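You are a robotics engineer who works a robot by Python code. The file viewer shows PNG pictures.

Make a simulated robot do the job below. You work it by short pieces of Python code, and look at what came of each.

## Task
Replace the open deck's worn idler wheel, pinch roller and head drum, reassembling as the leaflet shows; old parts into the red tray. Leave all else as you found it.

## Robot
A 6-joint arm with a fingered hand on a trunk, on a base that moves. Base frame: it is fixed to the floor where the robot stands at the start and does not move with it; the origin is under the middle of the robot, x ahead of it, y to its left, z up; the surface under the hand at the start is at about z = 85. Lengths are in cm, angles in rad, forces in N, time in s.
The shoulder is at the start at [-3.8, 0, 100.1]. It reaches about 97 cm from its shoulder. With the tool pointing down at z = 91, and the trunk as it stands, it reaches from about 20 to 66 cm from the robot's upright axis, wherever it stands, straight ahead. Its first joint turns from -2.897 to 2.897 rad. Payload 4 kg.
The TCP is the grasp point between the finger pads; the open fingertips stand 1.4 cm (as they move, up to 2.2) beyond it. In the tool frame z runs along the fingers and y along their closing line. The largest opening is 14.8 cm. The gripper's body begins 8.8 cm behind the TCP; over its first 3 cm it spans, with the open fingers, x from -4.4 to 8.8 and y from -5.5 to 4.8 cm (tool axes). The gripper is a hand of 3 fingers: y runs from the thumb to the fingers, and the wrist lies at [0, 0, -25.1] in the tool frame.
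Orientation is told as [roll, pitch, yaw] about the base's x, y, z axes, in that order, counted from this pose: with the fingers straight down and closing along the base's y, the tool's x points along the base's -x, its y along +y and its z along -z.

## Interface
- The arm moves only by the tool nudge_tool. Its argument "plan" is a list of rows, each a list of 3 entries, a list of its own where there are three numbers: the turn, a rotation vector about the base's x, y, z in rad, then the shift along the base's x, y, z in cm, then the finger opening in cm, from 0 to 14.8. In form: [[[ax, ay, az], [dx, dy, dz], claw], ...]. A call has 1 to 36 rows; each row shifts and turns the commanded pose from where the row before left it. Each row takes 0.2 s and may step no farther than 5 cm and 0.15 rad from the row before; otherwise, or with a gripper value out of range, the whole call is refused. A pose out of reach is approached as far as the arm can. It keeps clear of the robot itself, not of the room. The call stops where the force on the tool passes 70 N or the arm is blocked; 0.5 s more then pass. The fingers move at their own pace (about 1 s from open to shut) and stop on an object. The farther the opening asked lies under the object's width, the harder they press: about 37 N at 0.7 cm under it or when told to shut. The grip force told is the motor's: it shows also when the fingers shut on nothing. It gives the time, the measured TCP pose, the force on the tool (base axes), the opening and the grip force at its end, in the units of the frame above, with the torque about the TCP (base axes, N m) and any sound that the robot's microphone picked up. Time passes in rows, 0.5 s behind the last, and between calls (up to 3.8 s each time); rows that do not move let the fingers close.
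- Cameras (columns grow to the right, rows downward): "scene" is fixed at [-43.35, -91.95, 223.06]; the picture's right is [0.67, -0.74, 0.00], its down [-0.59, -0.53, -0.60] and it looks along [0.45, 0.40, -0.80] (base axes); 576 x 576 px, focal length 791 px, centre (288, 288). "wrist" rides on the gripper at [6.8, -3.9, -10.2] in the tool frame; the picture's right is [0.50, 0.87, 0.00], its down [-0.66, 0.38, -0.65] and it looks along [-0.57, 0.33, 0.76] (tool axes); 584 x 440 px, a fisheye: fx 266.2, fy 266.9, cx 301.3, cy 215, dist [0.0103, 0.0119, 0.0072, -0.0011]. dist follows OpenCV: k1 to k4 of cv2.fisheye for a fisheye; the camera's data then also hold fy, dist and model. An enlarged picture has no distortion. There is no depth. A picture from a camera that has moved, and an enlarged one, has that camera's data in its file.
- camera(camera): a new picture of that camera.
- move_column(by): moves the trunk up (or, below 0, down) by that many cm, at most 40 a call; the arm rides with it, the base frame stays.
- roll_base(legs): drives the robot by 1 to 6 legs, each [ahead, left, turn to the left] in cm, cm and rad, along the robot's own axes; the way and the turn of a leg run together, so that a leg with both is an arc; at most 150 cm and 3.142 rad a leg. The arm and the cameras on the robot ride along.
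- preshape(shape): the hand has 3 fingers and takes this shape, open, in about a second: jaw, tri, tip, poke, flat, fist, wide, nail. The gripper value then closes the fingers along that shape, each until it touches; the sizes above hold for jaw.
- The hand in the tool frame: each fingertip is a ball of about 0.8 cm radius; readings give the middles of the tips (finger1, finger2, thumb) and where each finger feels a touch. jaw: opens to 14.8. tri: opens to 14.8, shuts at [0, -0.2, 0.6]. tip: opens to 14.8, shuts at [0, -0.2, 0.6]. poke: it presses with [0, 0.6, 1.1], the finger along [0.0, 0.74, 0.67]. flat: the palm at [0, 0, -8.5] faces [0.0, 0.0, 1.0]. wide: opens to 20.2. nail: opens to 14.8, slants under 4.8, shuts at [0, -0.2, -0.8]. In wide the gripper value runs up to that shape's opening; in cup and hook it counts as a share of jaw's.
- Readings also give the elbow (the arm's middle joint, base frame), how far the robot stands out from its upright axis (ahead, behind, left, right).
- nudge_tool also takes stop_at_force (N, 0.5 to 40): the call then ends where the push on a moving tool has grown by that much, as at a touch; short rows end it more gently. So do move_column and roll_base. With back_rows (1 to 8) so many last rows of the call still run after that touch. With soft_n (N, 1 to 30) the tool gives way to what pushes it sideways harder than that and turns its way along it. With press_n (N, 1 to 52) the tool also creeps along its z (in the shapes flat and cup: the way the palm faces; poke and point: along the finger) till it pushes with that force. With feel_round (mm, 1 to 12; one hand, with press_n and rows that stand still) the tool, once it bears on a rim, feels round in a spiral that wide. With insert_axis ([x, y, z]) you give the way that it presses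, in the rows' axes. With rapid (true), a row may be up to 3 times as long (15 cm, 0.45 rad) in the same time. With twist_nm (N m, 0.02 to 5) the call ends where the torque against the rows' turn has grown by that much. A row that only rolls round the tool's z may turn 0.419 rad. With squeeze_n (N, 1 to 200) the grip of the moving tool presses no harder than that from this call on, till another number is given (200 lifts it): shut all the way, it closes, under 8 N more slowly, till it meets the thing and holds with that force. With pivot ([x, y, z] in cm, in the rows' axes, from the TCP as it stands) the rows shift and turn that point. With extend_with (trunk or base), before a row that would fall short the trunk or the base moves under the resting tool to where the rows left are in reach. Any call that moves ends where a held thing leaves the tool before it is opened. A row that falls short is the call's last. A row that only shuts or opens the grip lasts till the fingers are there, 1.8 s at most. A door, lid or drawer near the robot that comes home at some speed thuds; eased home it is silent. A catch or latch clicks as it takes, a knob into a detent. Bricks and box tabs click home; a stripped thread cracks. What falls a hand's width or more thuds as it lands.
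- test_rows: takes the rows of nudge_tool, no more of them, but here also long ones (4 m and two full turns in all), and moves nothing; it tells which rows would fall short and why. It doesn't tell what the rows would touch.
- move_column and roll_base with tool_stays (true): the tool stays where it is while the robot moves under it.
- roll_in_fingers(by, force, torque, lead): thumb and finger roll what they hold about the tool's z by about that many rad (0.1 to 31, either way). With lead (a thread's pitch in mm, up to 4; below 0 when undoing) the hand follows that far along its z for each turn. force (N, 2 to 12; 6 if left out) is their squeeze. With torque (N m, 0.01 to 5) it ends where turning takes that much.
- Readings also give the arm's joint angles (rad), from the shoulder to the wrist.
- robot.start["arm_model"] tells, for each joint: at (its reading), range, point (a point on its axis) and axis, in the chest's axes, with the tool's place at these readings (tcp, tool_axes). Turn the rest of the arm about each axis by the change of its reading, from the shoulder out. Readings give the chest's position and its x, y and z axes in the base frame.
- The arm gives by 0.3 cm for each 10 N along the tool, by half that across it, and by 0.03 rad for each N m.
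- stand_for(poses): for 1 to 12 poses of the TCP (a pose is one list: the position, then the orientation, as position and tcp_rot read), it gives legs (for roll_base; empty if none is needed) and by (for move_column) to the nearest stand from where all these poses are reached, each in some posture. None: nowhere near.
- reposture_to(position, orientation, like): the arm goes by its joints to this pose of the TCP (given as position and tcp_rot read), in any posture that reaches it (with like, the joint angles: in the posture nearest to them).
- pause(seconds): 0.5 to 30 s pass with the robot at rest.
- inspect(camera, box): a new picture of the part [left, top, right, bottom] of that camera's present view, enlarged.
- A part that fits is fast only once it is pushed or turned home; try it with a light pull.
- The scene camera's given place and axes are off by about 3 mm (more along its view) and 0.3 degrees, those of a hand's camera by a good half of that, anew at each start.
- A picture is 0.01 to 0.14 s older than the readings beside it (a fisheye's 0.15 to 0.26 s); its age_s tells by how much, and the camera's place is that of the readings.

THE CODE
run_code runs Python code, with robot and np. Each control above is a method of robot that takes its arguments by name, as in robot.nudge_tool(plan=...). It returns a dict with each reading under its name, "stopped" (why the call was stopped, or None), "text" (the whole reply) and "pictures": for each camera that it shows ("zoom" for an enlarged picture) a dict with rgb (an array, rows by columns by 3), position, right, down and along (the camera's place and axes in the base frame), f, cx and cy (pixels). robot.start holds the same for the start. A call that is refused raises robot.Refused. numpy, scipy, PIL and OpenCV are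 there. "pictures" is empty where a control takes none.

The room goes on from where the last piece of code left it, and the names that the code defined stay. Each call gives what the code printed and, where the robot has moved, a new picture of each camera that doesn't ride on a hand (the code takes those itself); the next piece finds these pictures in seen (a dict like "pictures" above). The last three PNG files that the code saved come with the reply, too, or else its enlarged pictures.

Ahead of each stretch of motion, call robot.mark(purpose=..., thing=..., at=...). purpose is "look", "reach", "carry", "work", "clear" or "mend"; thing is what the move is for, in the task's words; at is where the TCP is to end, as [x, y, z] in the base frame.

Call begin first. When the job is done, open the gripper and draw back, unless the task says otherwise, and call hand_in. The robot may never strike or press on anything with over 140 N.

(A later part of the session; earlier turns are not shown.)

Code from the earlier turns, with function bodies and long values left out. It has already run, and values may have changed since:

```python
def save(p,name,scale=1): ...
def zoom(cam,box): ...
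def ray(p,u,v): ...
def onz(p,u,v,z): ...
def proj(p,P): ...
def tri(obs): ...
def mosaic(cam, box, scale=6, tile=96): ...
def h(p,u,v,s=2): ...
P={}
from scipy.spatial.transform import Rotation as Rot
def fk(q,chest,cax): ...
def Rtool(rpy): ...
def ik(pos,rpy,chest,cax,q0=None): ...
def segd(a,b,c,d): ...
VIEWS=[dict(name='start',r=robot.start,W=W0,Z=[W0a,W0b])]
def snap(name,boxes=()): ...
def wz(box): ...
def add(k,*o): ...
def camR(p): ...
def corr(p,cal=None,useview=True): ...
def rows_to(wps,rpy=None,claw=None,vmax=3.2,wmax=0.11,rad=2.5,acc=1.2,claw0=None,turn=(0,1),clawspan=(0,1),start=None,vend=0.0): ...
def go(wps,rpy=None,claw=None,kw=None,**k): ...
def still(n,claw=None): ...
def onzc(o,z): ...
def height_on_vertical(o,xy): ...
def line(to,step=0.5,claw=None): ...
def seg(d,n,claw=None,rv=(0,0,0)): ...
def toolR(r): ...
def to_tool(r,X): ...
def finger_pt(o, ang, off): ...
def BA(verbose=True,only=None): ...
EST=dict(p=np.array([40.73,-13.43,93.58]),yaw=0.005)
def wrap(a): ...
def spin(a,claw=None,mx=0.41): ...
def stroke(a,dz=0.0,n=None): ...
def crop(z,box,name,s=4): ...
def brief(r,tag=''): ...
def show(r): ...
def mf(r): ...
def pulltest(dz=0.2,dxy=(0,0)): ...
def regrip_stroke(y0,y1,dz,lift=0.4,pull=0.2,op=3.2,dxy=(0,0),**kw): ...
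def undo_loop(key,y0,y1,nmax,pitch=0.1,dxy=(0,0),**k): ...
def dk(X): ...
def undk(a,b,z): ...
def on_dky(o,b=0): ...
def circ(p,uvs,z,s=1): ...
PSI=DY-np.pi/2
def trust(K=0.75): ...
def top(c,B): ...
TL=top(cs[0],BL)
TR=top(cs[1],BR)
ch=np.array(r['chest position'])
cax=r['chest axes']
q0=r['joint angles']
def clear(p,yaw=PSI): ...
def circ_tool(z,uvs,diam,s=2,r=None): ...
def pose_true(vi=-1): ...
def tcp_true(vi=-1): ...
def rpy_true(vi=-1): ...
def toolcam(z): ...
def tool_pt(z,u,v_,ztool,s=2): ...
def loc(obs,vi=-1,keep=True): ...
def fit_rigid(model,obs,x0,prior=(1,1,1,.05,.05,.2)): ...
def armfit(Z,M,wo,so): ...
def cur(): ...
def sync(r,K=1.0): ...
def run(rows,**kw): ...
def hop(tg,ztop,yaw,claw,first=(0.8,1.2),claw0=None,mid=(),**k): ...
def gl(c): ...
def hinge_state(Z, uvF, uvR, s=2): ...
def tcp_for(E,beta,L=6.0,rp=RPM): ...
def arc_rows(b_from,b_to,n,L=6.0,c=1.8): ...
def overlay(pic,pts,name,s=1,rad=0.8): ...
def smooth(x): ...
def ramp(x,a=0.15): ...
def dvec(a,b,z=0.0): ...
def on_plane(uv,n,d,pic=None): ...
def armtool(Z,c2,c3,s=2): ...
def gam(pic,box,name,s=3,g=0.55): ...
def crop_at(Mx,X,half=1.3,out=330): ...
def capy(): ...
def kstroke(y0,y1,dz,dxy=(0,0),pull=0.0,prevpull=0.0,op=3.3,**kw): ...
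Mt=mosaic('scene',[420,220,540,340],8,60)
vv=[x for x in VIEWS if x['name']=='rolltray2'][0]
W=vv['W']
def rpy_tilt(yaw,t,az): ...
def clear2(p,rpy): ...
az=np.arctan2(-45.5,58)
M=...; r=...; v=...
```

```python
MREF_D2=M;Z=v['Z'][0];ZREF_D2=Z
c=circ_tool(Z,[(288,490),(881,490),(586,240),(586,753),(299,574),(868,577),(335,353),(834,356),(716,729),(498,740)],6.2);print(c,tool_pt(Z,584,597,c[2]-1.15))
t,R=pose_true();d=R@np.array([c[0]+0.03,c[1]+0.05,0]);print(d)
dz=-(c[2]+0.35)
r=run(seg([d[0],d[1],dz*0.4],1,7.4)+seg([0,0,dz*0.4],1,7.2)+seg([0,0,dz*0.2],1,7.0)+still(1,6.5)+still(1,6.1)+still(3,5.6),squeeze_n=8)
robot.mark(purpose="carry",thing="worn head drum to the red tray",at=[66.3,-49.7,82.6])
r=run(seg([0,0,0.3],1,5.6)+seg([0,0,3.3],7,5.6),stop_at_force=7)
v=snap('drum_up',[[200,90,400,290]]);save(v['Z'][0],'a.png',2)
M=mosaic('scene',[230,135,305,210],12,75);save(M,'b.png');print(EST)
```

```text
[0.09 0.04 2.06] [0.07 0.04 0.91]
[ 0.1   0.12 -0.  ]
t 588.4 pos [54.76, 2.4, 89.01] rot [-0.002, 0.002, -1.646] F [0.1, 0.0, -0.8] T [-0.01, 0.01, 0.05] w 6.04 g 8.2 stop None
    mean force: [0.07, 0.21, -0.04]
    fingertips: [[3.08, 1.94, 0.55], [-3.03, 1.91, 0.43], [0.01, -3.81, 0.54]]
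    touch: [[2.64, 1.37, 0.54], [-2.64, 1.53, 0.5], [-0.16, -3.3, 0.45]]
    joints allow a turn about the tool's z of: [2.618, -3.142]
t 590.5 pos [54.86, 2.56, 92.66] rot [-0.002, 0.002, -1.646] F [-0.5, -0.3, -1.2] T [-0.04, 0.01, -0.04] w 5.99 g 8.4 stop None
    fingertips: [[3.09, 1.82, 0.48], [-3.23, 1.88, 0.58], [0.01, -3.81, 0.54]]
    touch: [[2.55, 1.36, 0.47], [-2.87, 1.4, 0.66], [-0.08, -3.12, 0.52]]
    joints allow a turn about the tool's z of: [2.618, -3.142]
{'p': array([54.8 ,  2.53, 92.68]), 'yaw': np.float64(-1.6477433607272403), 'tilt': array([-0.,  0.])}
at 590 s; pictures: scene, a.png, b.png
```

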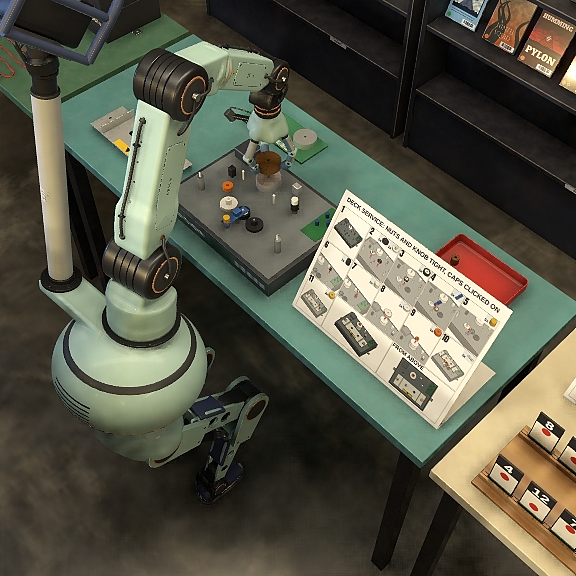

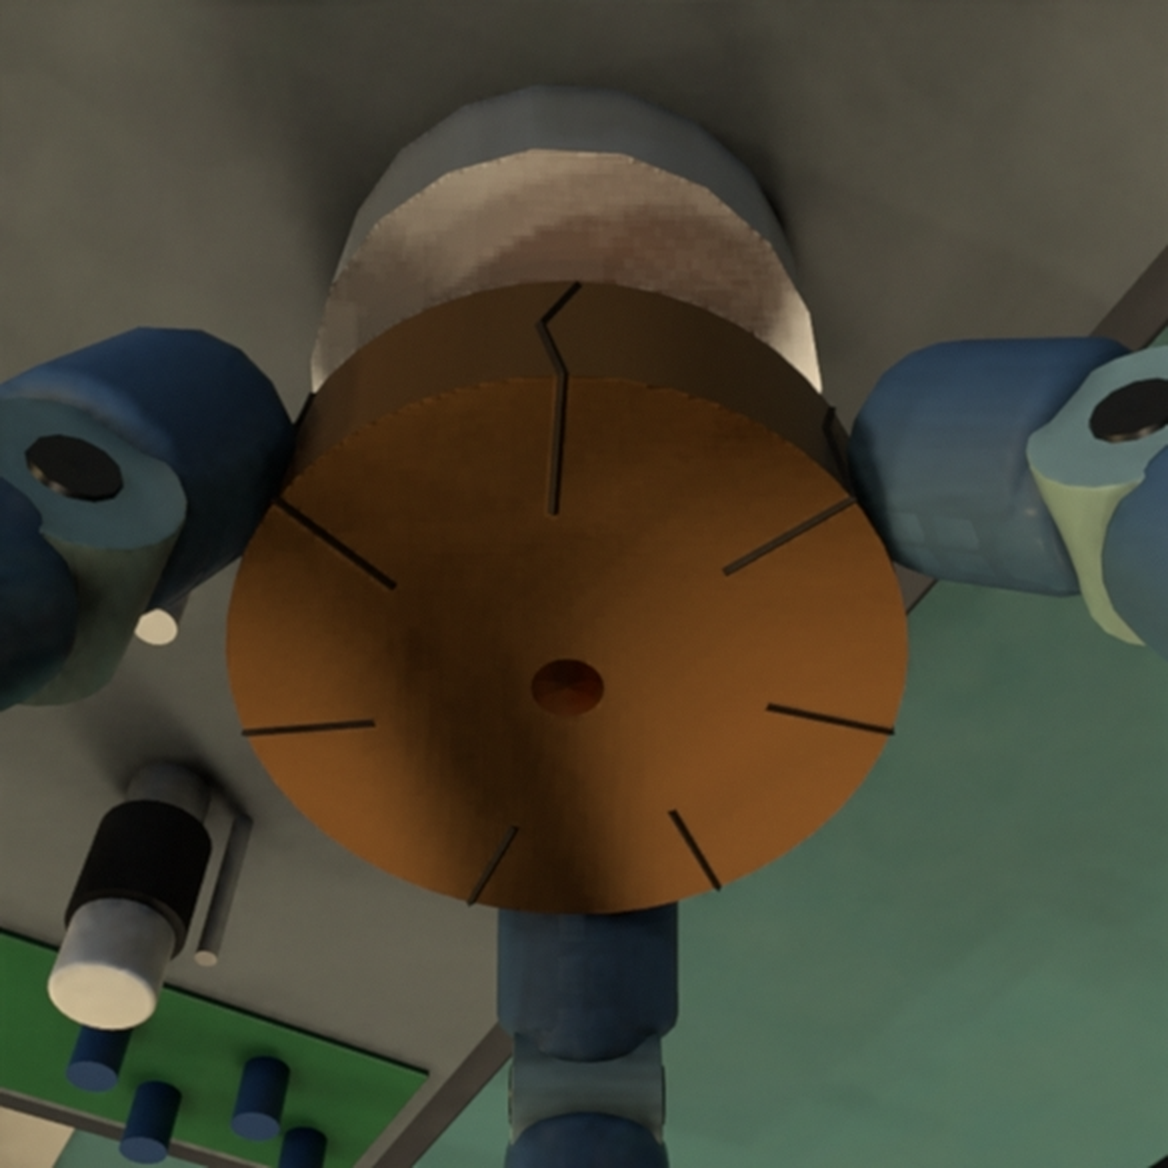

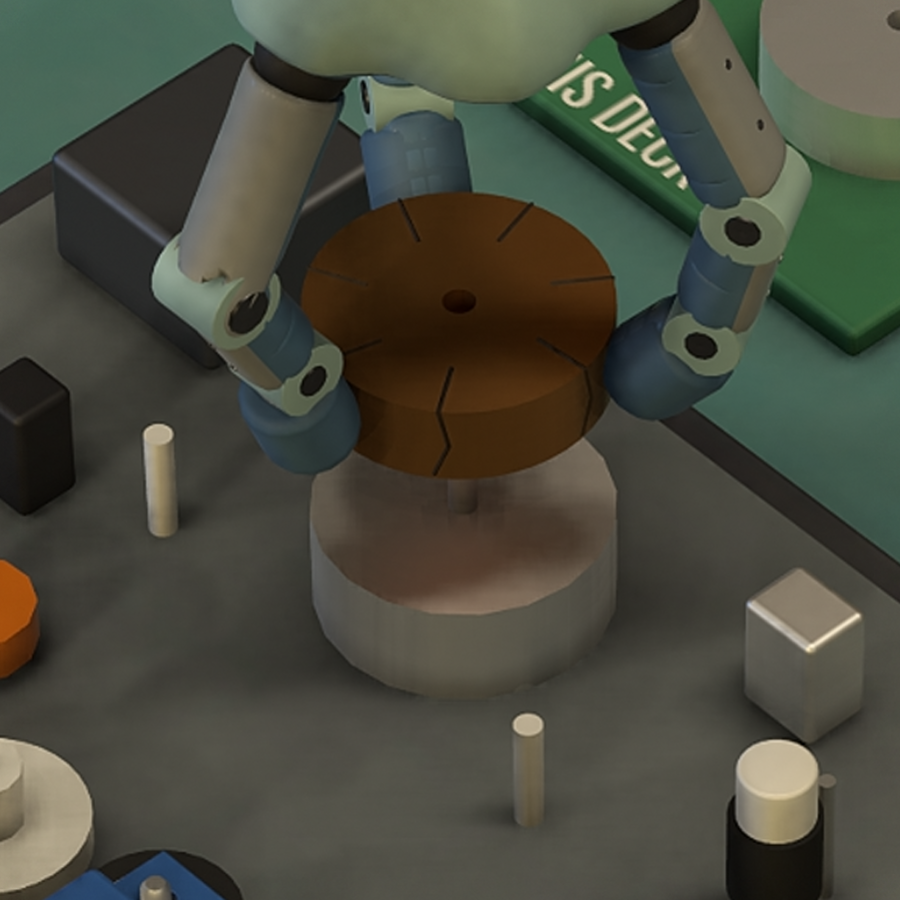

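```python
MREF_DUP=M;ZREF_DUP=v['Z'][0]
p,ro=cur()
rpT=rpy_tilt(-2.18,0.14,az);print(rpT)
rows=rows_to([[p[0]+0.3,p[1]-0.3,94.0],[64.5,-14,94.5],[66.3,-49.7,91],[66.3,-49.7,83.8]],rpT,5.6,vmax=3.2,acc=0.6,rad=[1.0,9,4.0],turn=(0.1,0.7))
def path_clear(rows,p,ro):
    Rr=Rot.from_euler('xyz',ro);pp_=p.copy();out=[]
    for x in rows:
        Rr=Rot.from_rotvec(x[0])*Rr;pp_=pp_+x[1]
        q,err,pp=ik(pp_,Rr.as_euler('xyz'),ch,cax,q0)
        out.append([*pp_,err,segd(pp[4]-(pp[5]-pp[4])*0.5,pp[5],TL,TR),segd(pp[1],pp[3],TL,TR),segd(pp[5],pp_,TL,TR)])
    return np.array(out)
o=path_clear(rows,p,ro);print(len(rows));print(np.round(o[::2],1))
tt=robot.test_rows(plan=rows)['text'];print(tt)
if o[:,4].min()>6.9 and 'every row is in reach' in tt:
    r=run(rows)
    v=snap('drum_tray',[[180,70,420,310]]);save(v['Z'][0],'a.png',2);save(v['W'],'c.png',2)
    M=mosaic('scene',[380,170,540,330],6,80);save(M,'b.png');print(EST)
```

```text
[ 0.14 -0.01 -2.18]
25
[[ 54.9   2.5  93.    0.   30.   39.7  27.6]
 [ 55.9   0.8  94.    0.   29.2  39.5  26.2]
 [ 58.3  -3.3  94.2   0.   26.5  38.6  23. ]
 [ 61.4  -8.8  94.3   0.   23.6  37.   19.7]
 [ 63.6 -14.6  94.2   0.   21.   35.1  16.9]
 [ 64.8 -20.7  93.8   0.   18.7  33.1  15. ]
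 [ 65.1 -26.9  93.2   0.   17.   30.9  14.4]
 [ 65.5 -33.1  92.6   0.   16.3  28.2  15. ]
 [ 65.8 -39.3  92.    0.   15.6  24.7  15.6]
 [ 66.1 -45.5  91.4   0.   14.2  20.1  16.4]
 [ 66.3 -49.6  88.2   0.   10.9  16.   16.6]
 [ 66.3 -49.7  84.9   0.    8.9  15.1  16.2]
 [ 66.3 -49.7  83.8   0.    8.3  14.8  16.1]]
every row is in reach
fingertips at the last pose, as now bent (base frame): [[69.6, -48.3, 83.6], [66.1, -53.3, 83.6], [63.4, -47.5, 82.8]]
t 595.7 pos [66.43, -49.48, 83.94] rot [0.142, -0.007, -2.179] F [0.9, -1.3, -1.9] T [0.01, -0.01, 0.0] w 5.97 g 7.9 stop None
    fingertips: [[3.09, 1.82, 0.48], [-3.23, 1.88, 0.58], [0.01, -3.81, 0.54]]
    touch: [[2.65, 1.45, 0.45], [-2.85, 1.39, 0.57], [0.06, -3.34, 0.48]]
    joints allow a turn about the tool's z of: [3.142, -2.793]
{'p': array([ 66.35, -49.61,  83.86]), 'yaw': np.float64(-2.179137520797685), 'tilt': array([ 0.14, -0.01])}
at 596 s; pictures: scene, a.png, c.png, b.png
```

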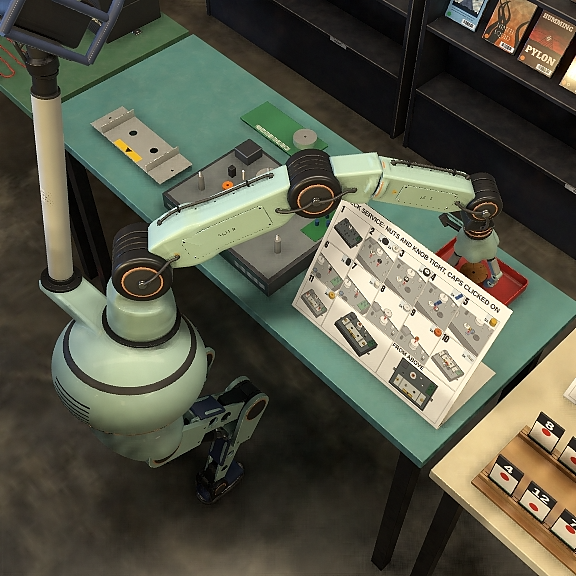

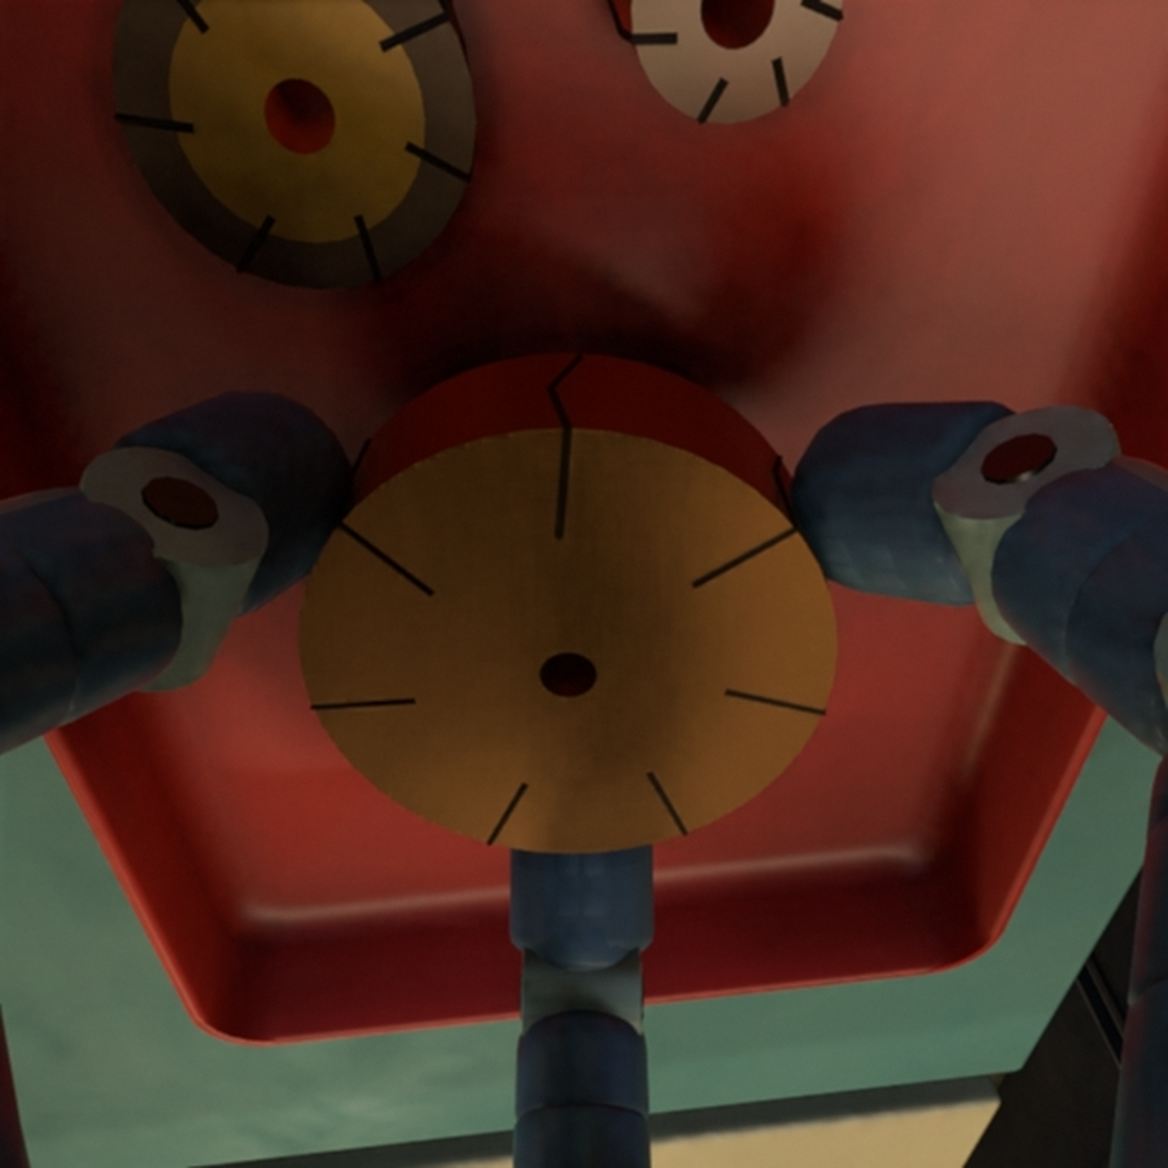

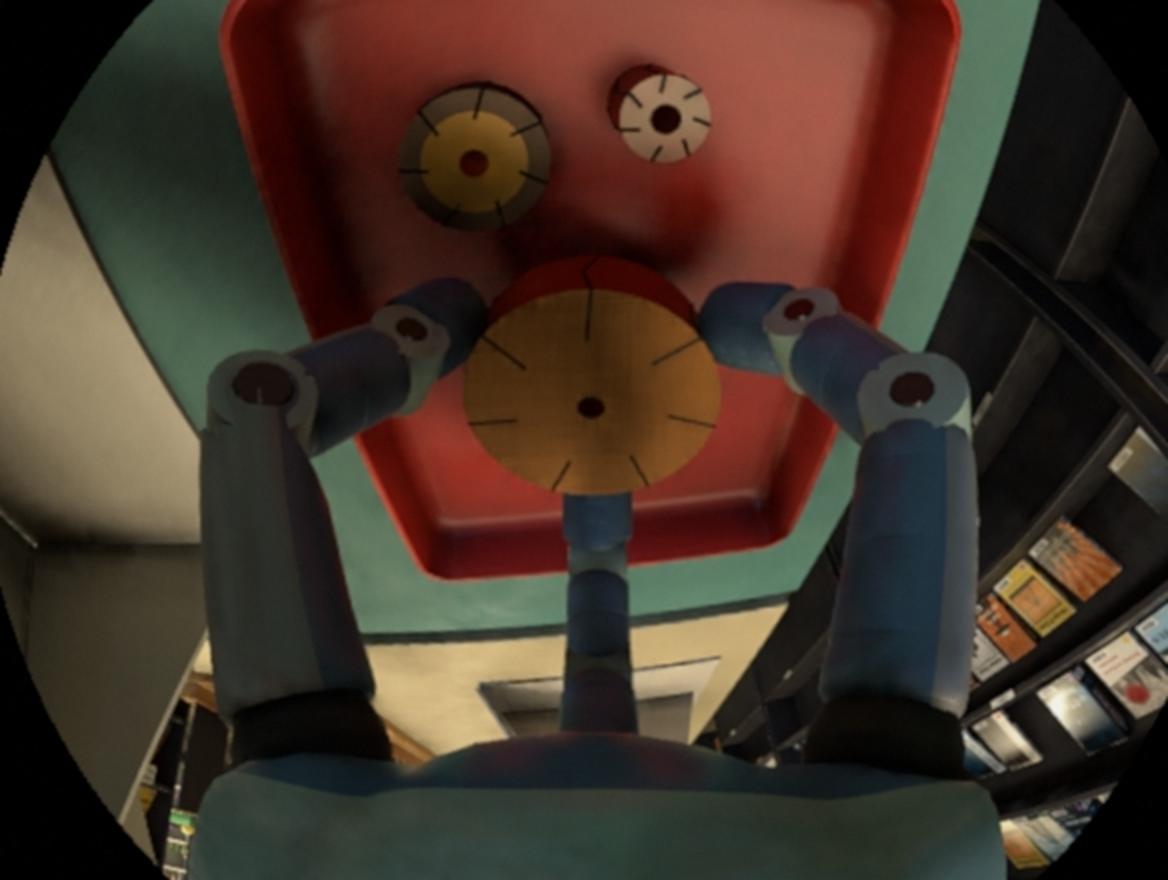

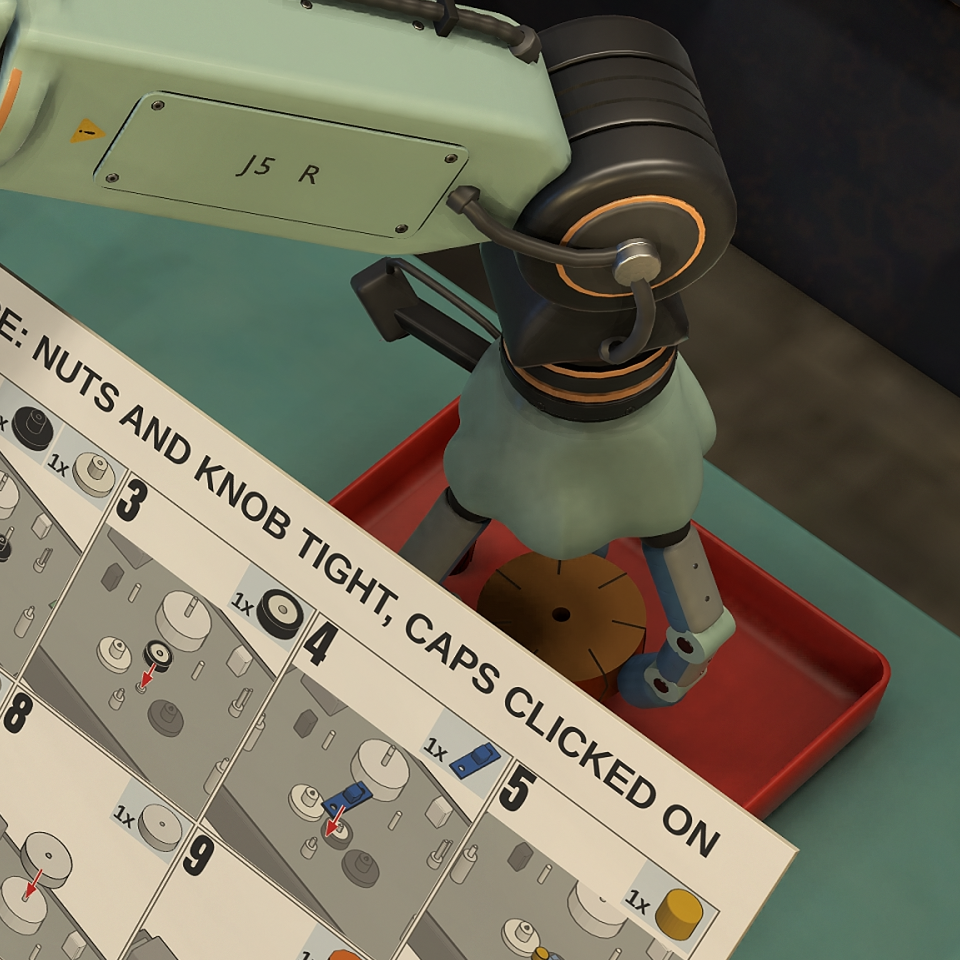

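```python
r=run(seg([0,0,-0.6],2,5.6)+seg([0,0,-1.1],7,5.6),stop_at_force=2.5)
print(EST)
if r['stopped']:
    robot.mark(purpose="clear",thing="worn head drum in the red tray",at=[66.3,-49.7,91])
    r=run(still(1,6.2)+still(1,6.7)+still(3,7.2))
    v=snap('drum_tray2',[[180,70,420,310]]);save(v['Z'][0],'a.png',1.5)
    if not r.get('touch'):
        p,ro=cur();nd=np.array([75.3,9.05,85.2])
        robot.mark(purpose="reach",thing="new head drum",at=nd.tolist())
        rows=seg([-0.05,0.04,0.7],1,7.2)+seg([-0.1,0.08,1.4],1,7.2)
        rows+=rows_to([[p[0]-0.3,p[1]+0.3,91.5],[67,-15,93.5],[nd[0],nd[1],91],nd],[0,0,PSI],7.6,start=(p+[-0.15,0.12,2.1],ro),claw0=7.2,rad=[4,10,4],vmax=4.2,acc=1.2,turn=(0.25,0.85))
        o=path_clear(rows,p,ro);print(len(rows),o[:,4:].min(0))
        tt=robot.test_rows(plan=rows)['text'];print(tt)
        if o[:,4].min()>6.9 and 'every row is in reach' in tt:
            r=run(rows)
            v=snap('newdrum_hover',[[200,90,400,290]]);save(v['Z'][0],'c.png',2)
            M=mosaic('scene',[268,95,343,170],12,75);save(M,'b.png');print(EST)
```

```text
t 598.1 pos [66.34, -49.64, 82.35] rot [0.142, -0.009, -2.179] F [0.3, 0.3, 1.0] T [0.03, 0.03, 0.01] w 6.0 g 7.9 stop stopped in row 9: the force on the tool changed by as much as was asked; the commanded pose now lies on the row's line, as far along as the tool got
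    fingertips: [[3.05, 1.69, 0.54], [-3.14, 1.82, 0.5], [-0.04, -3.77, 0.58]]
    touch: [[2.64, 1.42, 0.51], [-2.65, 1.44, 0.57], [-0.06, -3.3, 0.53]]
    joints allow a turn about the tool's z of: [3.142, -2.793]
    stopped in row 9: the force on the tool changed by as much as was asked; the commanded pose now lies on the row's line, as far along as the tool got
{'p': array([ 66.34, -49.64,  82.35]), 'yaw': np.float64(-2.179), 'tilt': array([ 0.14, -0.01])}
t 600.0 pos [66.27, -49.76, 82.45] rot [0.142, -0.007, -2.179] F [0.4, 0.2, 2.7] T [0.09, 0.09, -0.02] w 7.11 g 0.1 stop None
    mean force: [0.07, -0.19, 0.94]
    fingertips: [[3.58, 2.02, 0.55], [-3.59, 2.12, 0.56], [0.04, -4.52, 0.58]]
    touch: [-, -, [0.28, -4.86, 1.47]]
    joints allow a turn about the tool's z of: [3.142, -2.793]
at 600 s; pictures: scene, a.png
```

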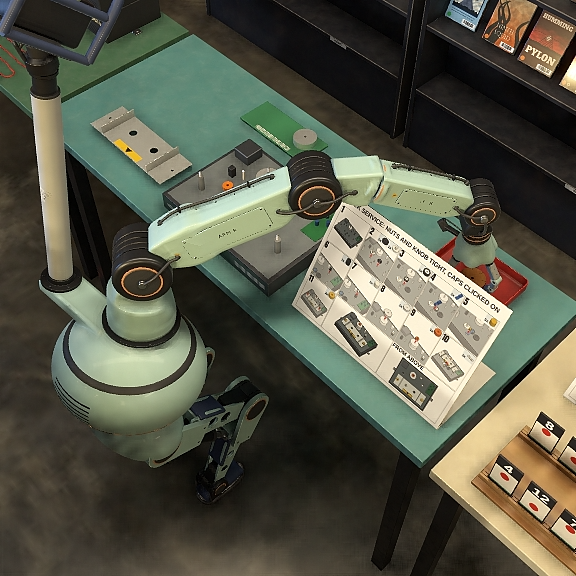

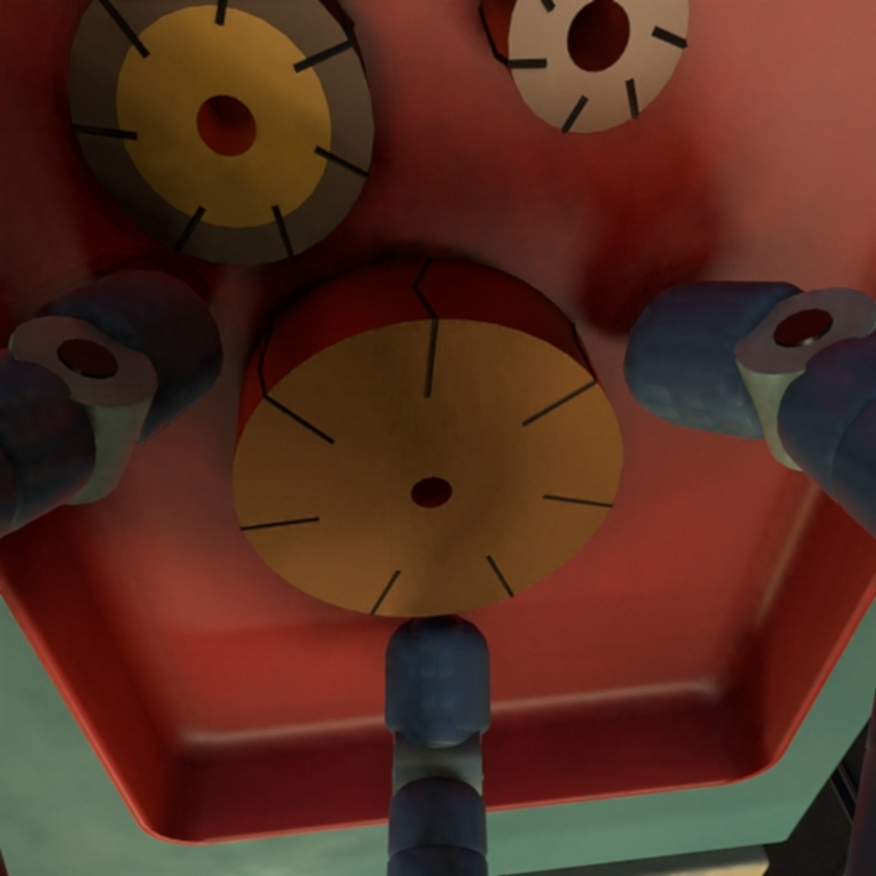

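```python
p,ro=cur();nd=np.array([75.3,9.05,85.2])
robot.mark(purpose="reach",thing="new head drum",at=nd.tolist())
rows=seg([0,0,0.7],1,7.2)+seg([0,0,1.4],1,7.2)
rows+=rows_to([[p[0]-0.2,p[1]+0.2,91.5],[67,-15,93.5],[nd[0],nd[1],91],nd],[0,0,PSI],7.6,start=(p+[0,0,2.1],ro),claw0=7.2,rad=[4,10,4],vmax=4.2,acc=1.2,turn=(0.25,0.85))
o=path_clear(rows,p,ro);print(len(rows),o[:,4:].min(0))
tt=robot.test_rows(plan=rows)['text'];print(tt)
if o[:,4].min()>6.9 and 'every row is in reach' in tt:
    r=run(rows)
    v=snap('newdrum_hover',[[200,90,400,290]]);save(v['Z'][0],'c.png',2)
    M=mosaic('scene',[268,95,343,170],12,75);save(M,'b.png');print(EST)
```

```text
23 [ 7.89 14.66 15.89]
every row is in reach
fingertips at the last pose, as now bent (base frame): [[77.6, 12.3, 84.8], [77.1, 5.2, 84.8], [70.9, 9.4, 84.7]]
t 605.0 pos [75.41, 9.33, 85.27] rot [0.001, -0.007, -1.657] F [0.4, -0.2, -0.1] T [0.0, -0.03, -0.01] w 7.46 g 0.1 stop None
    fingertips: [[4.0, 2.12, 0.55], [-4.01, 2.34, 0.6], [0.04, -4.52, 0.58]]
    joints allow a turn about the tool's z of: [2.618, -3.316]
{'p': array([75.34,  9.16, 85.23]), 'yaw': np.float64(-1.6548786615260147), 'tilt': array([ 0.  , -0.01])}
at 605 s; pictures: scene, c.png, b.png
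```

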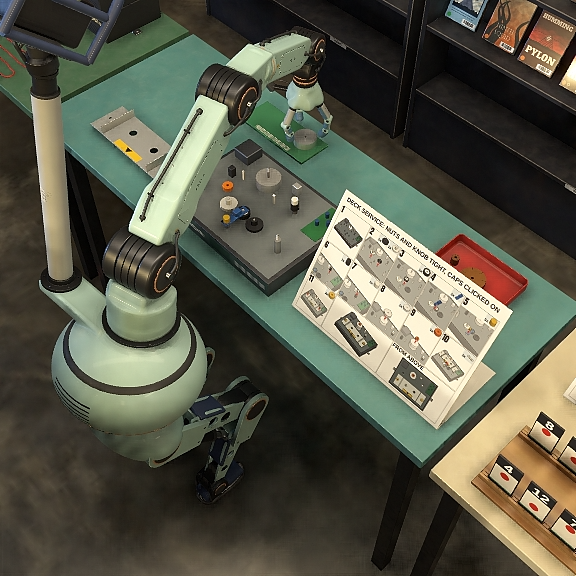

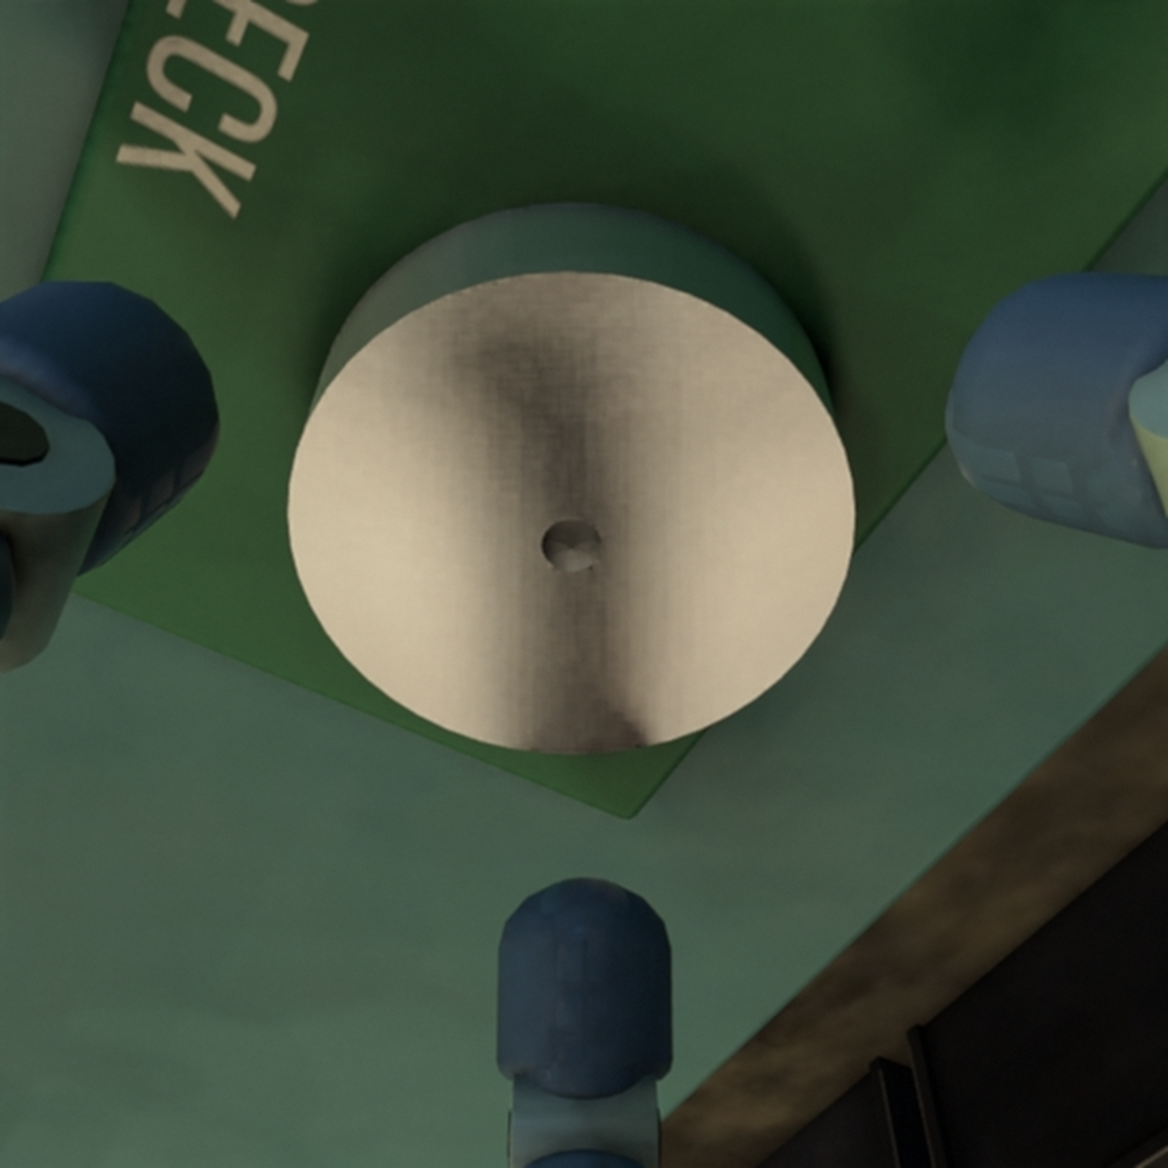

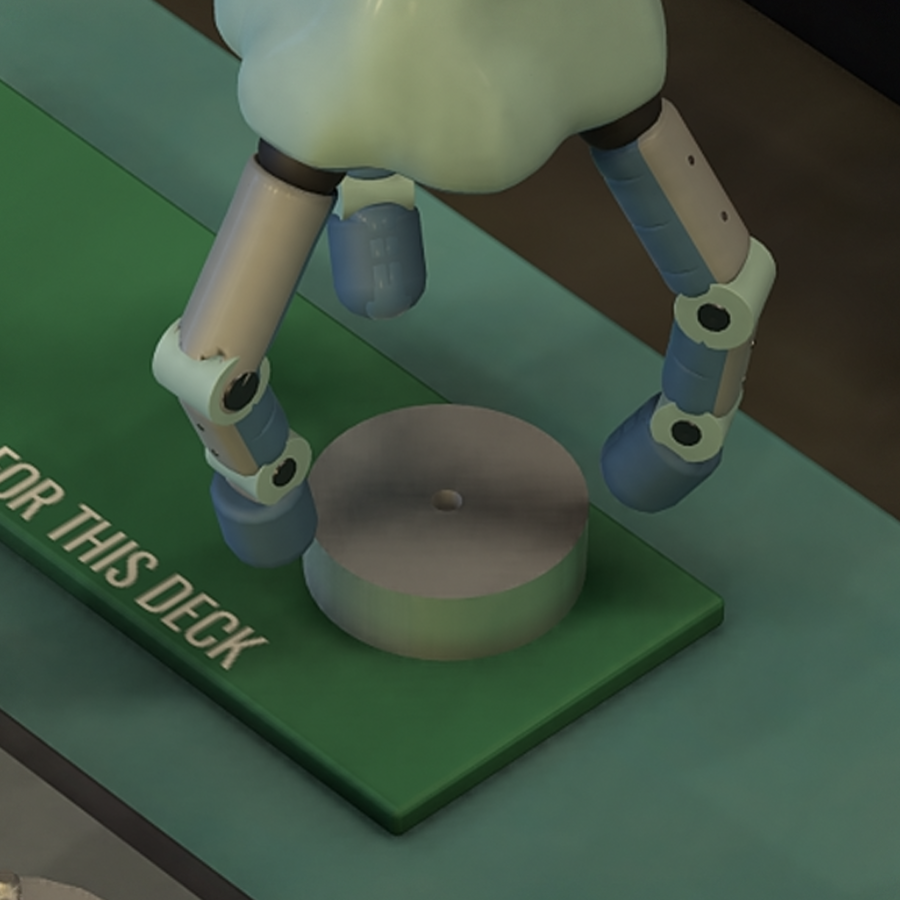

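```python
Z=v['Z'][0]
c=circ_tool(Z,[(288,512),(855,514),(571,271),(571,753),(530,749),(650,746),(703,728),(310,420),(836,425)],6.2);print(c,tool_pt(Z,571,545,c[2]))
t,R=pose_true();d=R@np.array([c[0]+0.02,c[1]+0.05,0]);print(d)
dz=-(c[2]+0.27);print(dz)
r=run(seg([d[0],d[1],dz*0.4],1,7.4)+seg([0,0,dz*0.4],1,7.2)+seg([0,0,dz*0.2],1,7.0)+still(1,6.5)+still(1,6.1)+still(3,5.6),squeeze_n=8)
robot.mark(purpose="carry",thing="new head drum",at=[54.8,2.5,92.6])
r=run(seg([0,0,0.4],1,5.6)+seg([0,0,0.7],1,5.6)+still(1,5.6))
v=snap('newdrum_held',[[200,90,400,290]]);save(v['Z'][0],'a.png',2);print(EST)
```

```text
[-0.41  0.18  2.63] [-0.44  0.17  2.63]
[ 0.19 -0.41  0.  ]
-2.9041914305731606
t 607.3 pos [75.55, 8.6, 82.33] rot [0.001, -0.009, -1.657] F [-0.3, 0.5, 0.4] T [-0.05, 0.0, -0.02] w 6.0 g 7.8 stop None
    mean force: [0.15, -0.21, -0.01]
    fingertips: [[3.05, 1.93, 0.52], [-3.0, 1.68, 0.5], [-0.02, -3.84, 0.48]]
    touch: [[2.71, 1.44, 0.5], [-2.67, 1.33, 0.47], [0.15, -3.31, 0.46]]
    joints allow a turn about the tool's z of: [2.618, -3.316]
t 608.3 pos [75.61, 8.67, 83.39] rot [0.001, -0.007, -1.657] F [0.0, 1.2, -1.6] T [0.0, 0.01, 0.0] w 5.98 g 7.7 stop None
    fingertips: [[3.05, 1.93, 0.52], [-3.0, 1.68, 0.5], [-0.02, -3.84, 0.48]]
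    touch: [[2.67, 1.53, 0.55], [-2.49, 1.43, 0.56], [0.06, -3.29, 0.51]]
    joints allow a turn about the tool's z of: [2.618, -3.316]
{'p': array([75.57,  8.68, 83.41]), 'yaw': np.float64(-1.6562363181493653), 'tilt': array([ 0.  , -0.01])}
at 608 s; pictures: scene, a.png
```

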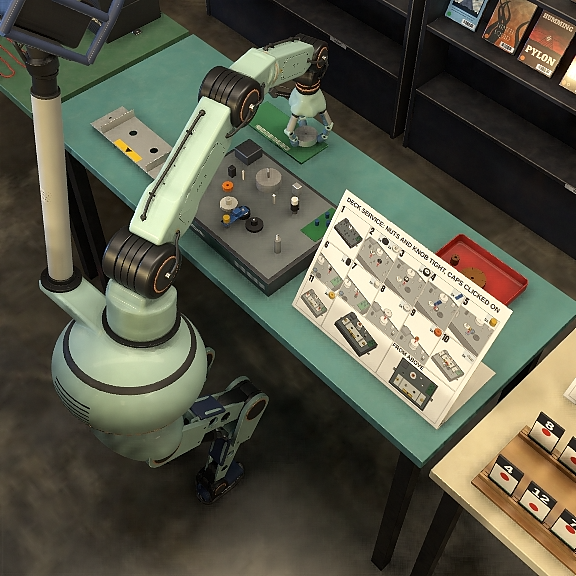

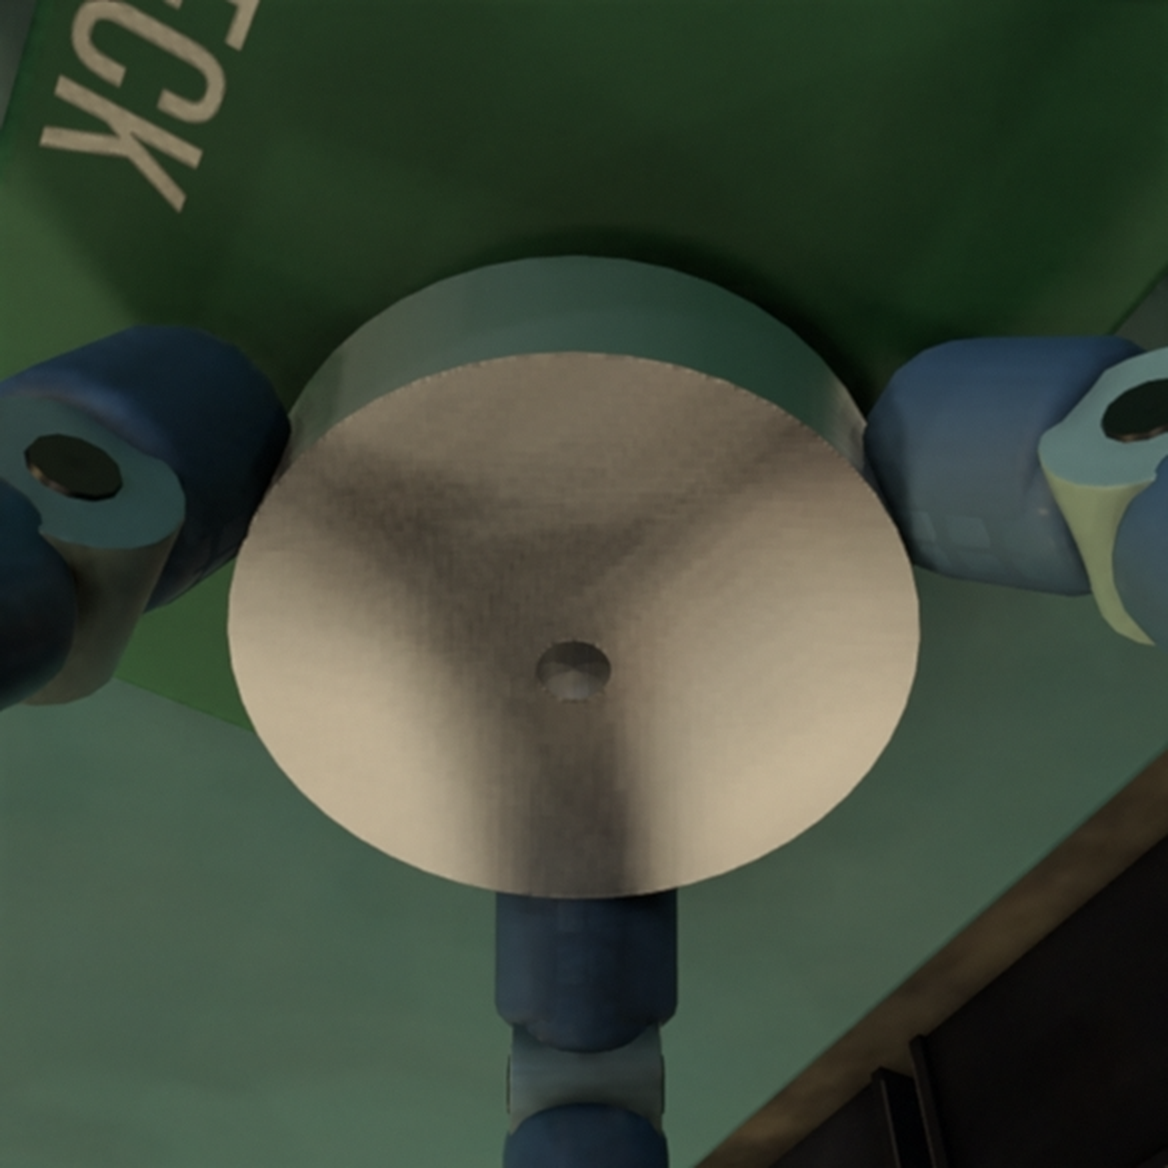

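```python
Z=v['Z'][0]
cn=circ_tool(Z,[(228,622),(920,628),(574,351),(574,898),(497,890),(677,888)],6.2)
co=circ_tool(ZREF_DUP,[(227,650),(908,650),(567,375),(567,913),(243,733),(894,732),(470,904),(719,889),(277,500),(854,498)],6.2)
print(cn,co,tool_pt(Z,574,670,cn[2]),tool_pt(ZREF_DUP,567,688,co[2]))
R=Rtool([0,0,PSI]);dd=R@(cn-co);print(dd)
tg=np.array([54.8-dd[0]*0.7,2.5-dd[1]*0.7,92.55]);print(tg)
p,ro=cur()
rows=rows_to([[p[0],p[1],93.6],[tg[0],tg[1],93.6],tg],[0,0,PSI],5.6,vmax=2.8,acc=0.6,rad=[5,1.0])
r=run(rows+still(1,5.6))
v=snap('newdrum_over',[[200,90,400,290]]);save(v['Z'][0],'a.png',2)
M=mosaic('scene',[230,135,305,210],12,75);save(M,'b.png');print(EST)
```

```text
[ 0.13 -0.08 -0.37] [-0.06 -0.04 -0.44] [ 0.1  -0.07 -0.37] [-0.06 -0.05 -0.44]
[-0.02  0.19 -0.07]
[54.81  2.37 92.55]
t 611.8 pos [54.82, 2.25, 92.65] rot [0.002, 0.001, -1.65] F [1.0, -0.2, -1.7] T [-0.01, 0.0, 0.03] w 5.98 g 7.8 stop None
    fingertips: [[3.08, 1.76, 0.59], [-3.0, 1.68, 0.5], [-0.02, -3.84, 0.48]]
    touch: [[2.82, 1.39, 0.47], [-2.52, 1.29, 0.4], [0.12, -3.38, 0.44]]
    joints allow a turn about the tool's z of: [2.618, -3.142]
{'p': array([54.82,  2.32, 92.59]), 'yaw': np.float64(-1.6512449017525908), 'tilt': array([0., 0.])}
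at 612 s; pictures: scene, a.png, b.png
```

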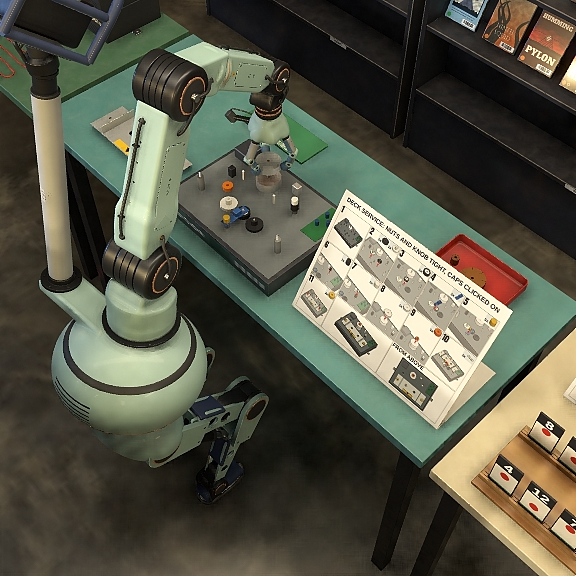

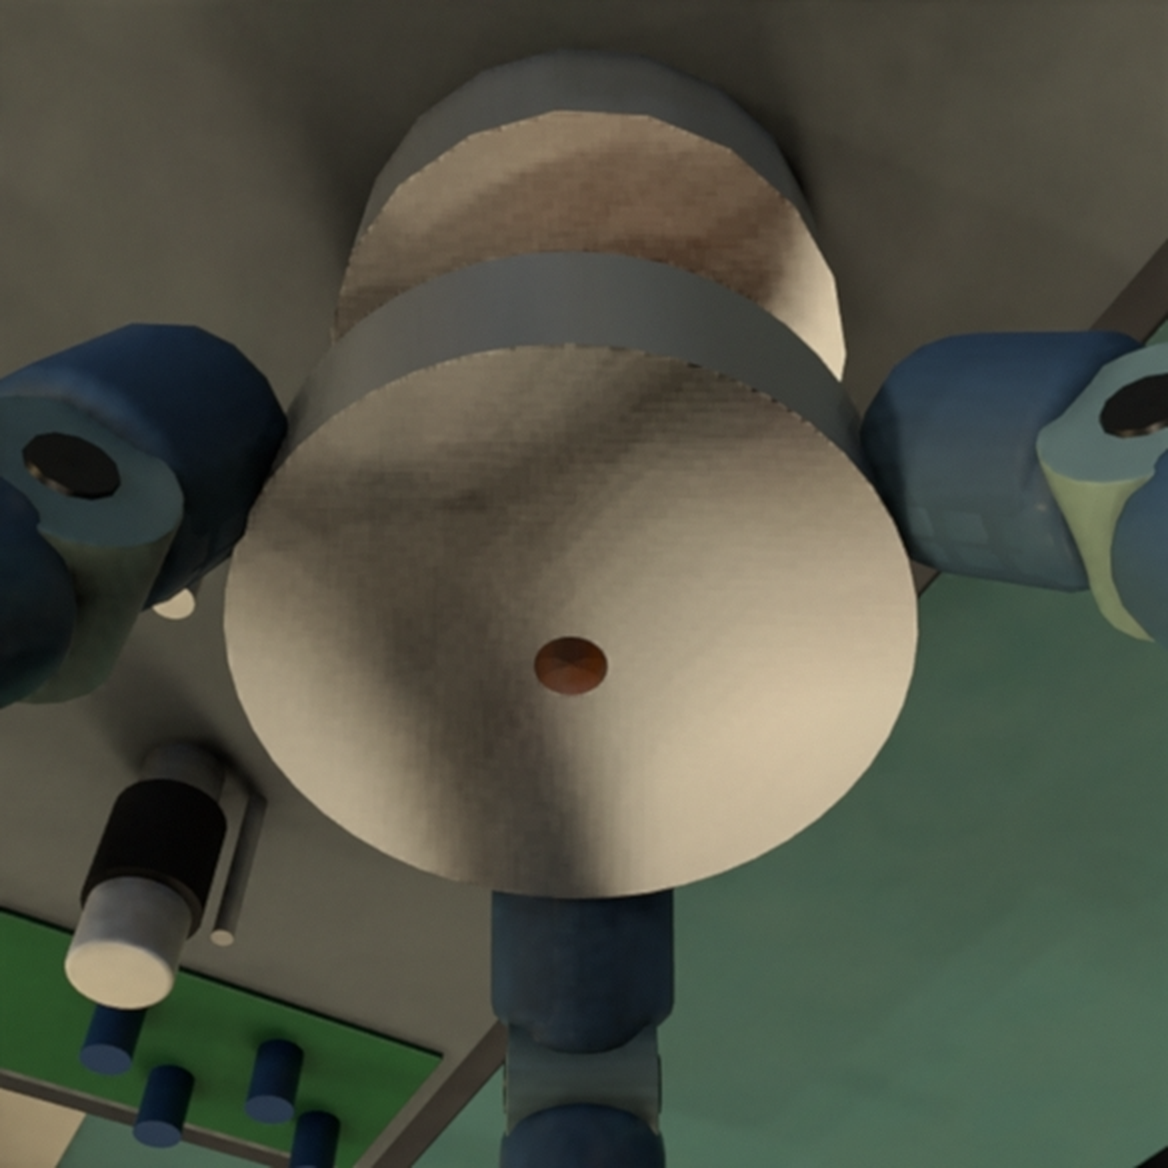

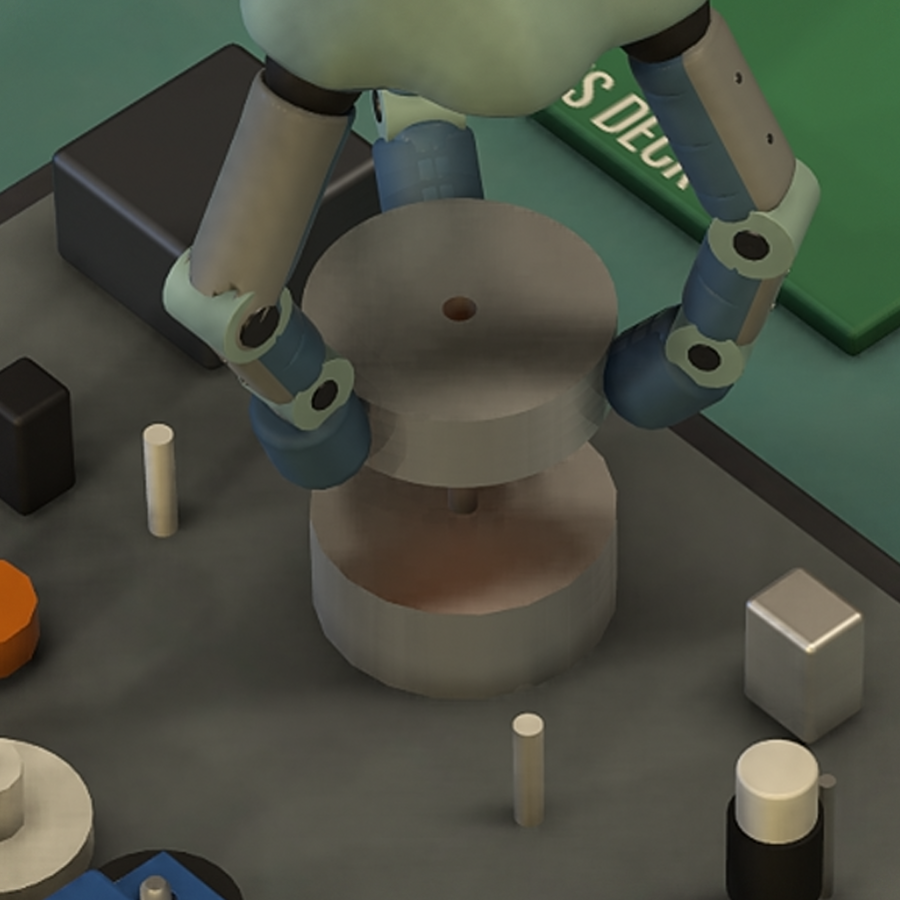

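```python
robot.mark(purpose="carry",thing="new head drum onto its spindle",at=[54.9,2.45,89.05])
r=run(seg([0.15,0.11,-0.25],2,5.6)+still(1,5.6))
v=snap('newdrum_over2',[[200,90,400,290]]);save(v['Z'][0],'a.png',2)
M=mosaic('scene',[230,135,305,210],12,75);save(M,'b.png');print(EST)
```

```text
t 612.8 pos [54.9, 2.37, 92.27] rot [0.0, 0.001, -1.65] F [-0.5, -0.1, -2.0] T [0.0, -0.02, -0.01] w 5.98 g 8.0 stop None
    fingertips: [[3.08, 1.76, 0.59], [-3.0, 1.68, 0.5], [-0.02, -3.84, 0.48]]
    touch: [[2.78, 1.37, 0.49], [-2.49, 1.33, 0.5], [0.05, -3.3, 0.58]]
    joints allow a turn about the tool's z of: [2.618, -3.142]
{'p': array([54.94,  2.41, 92.31]), 'yaw': np.float64(-1.6507469410515545), 'tilt': array([0., 0.])}
at 613 s; pictures: scene, a.png, b.png
```

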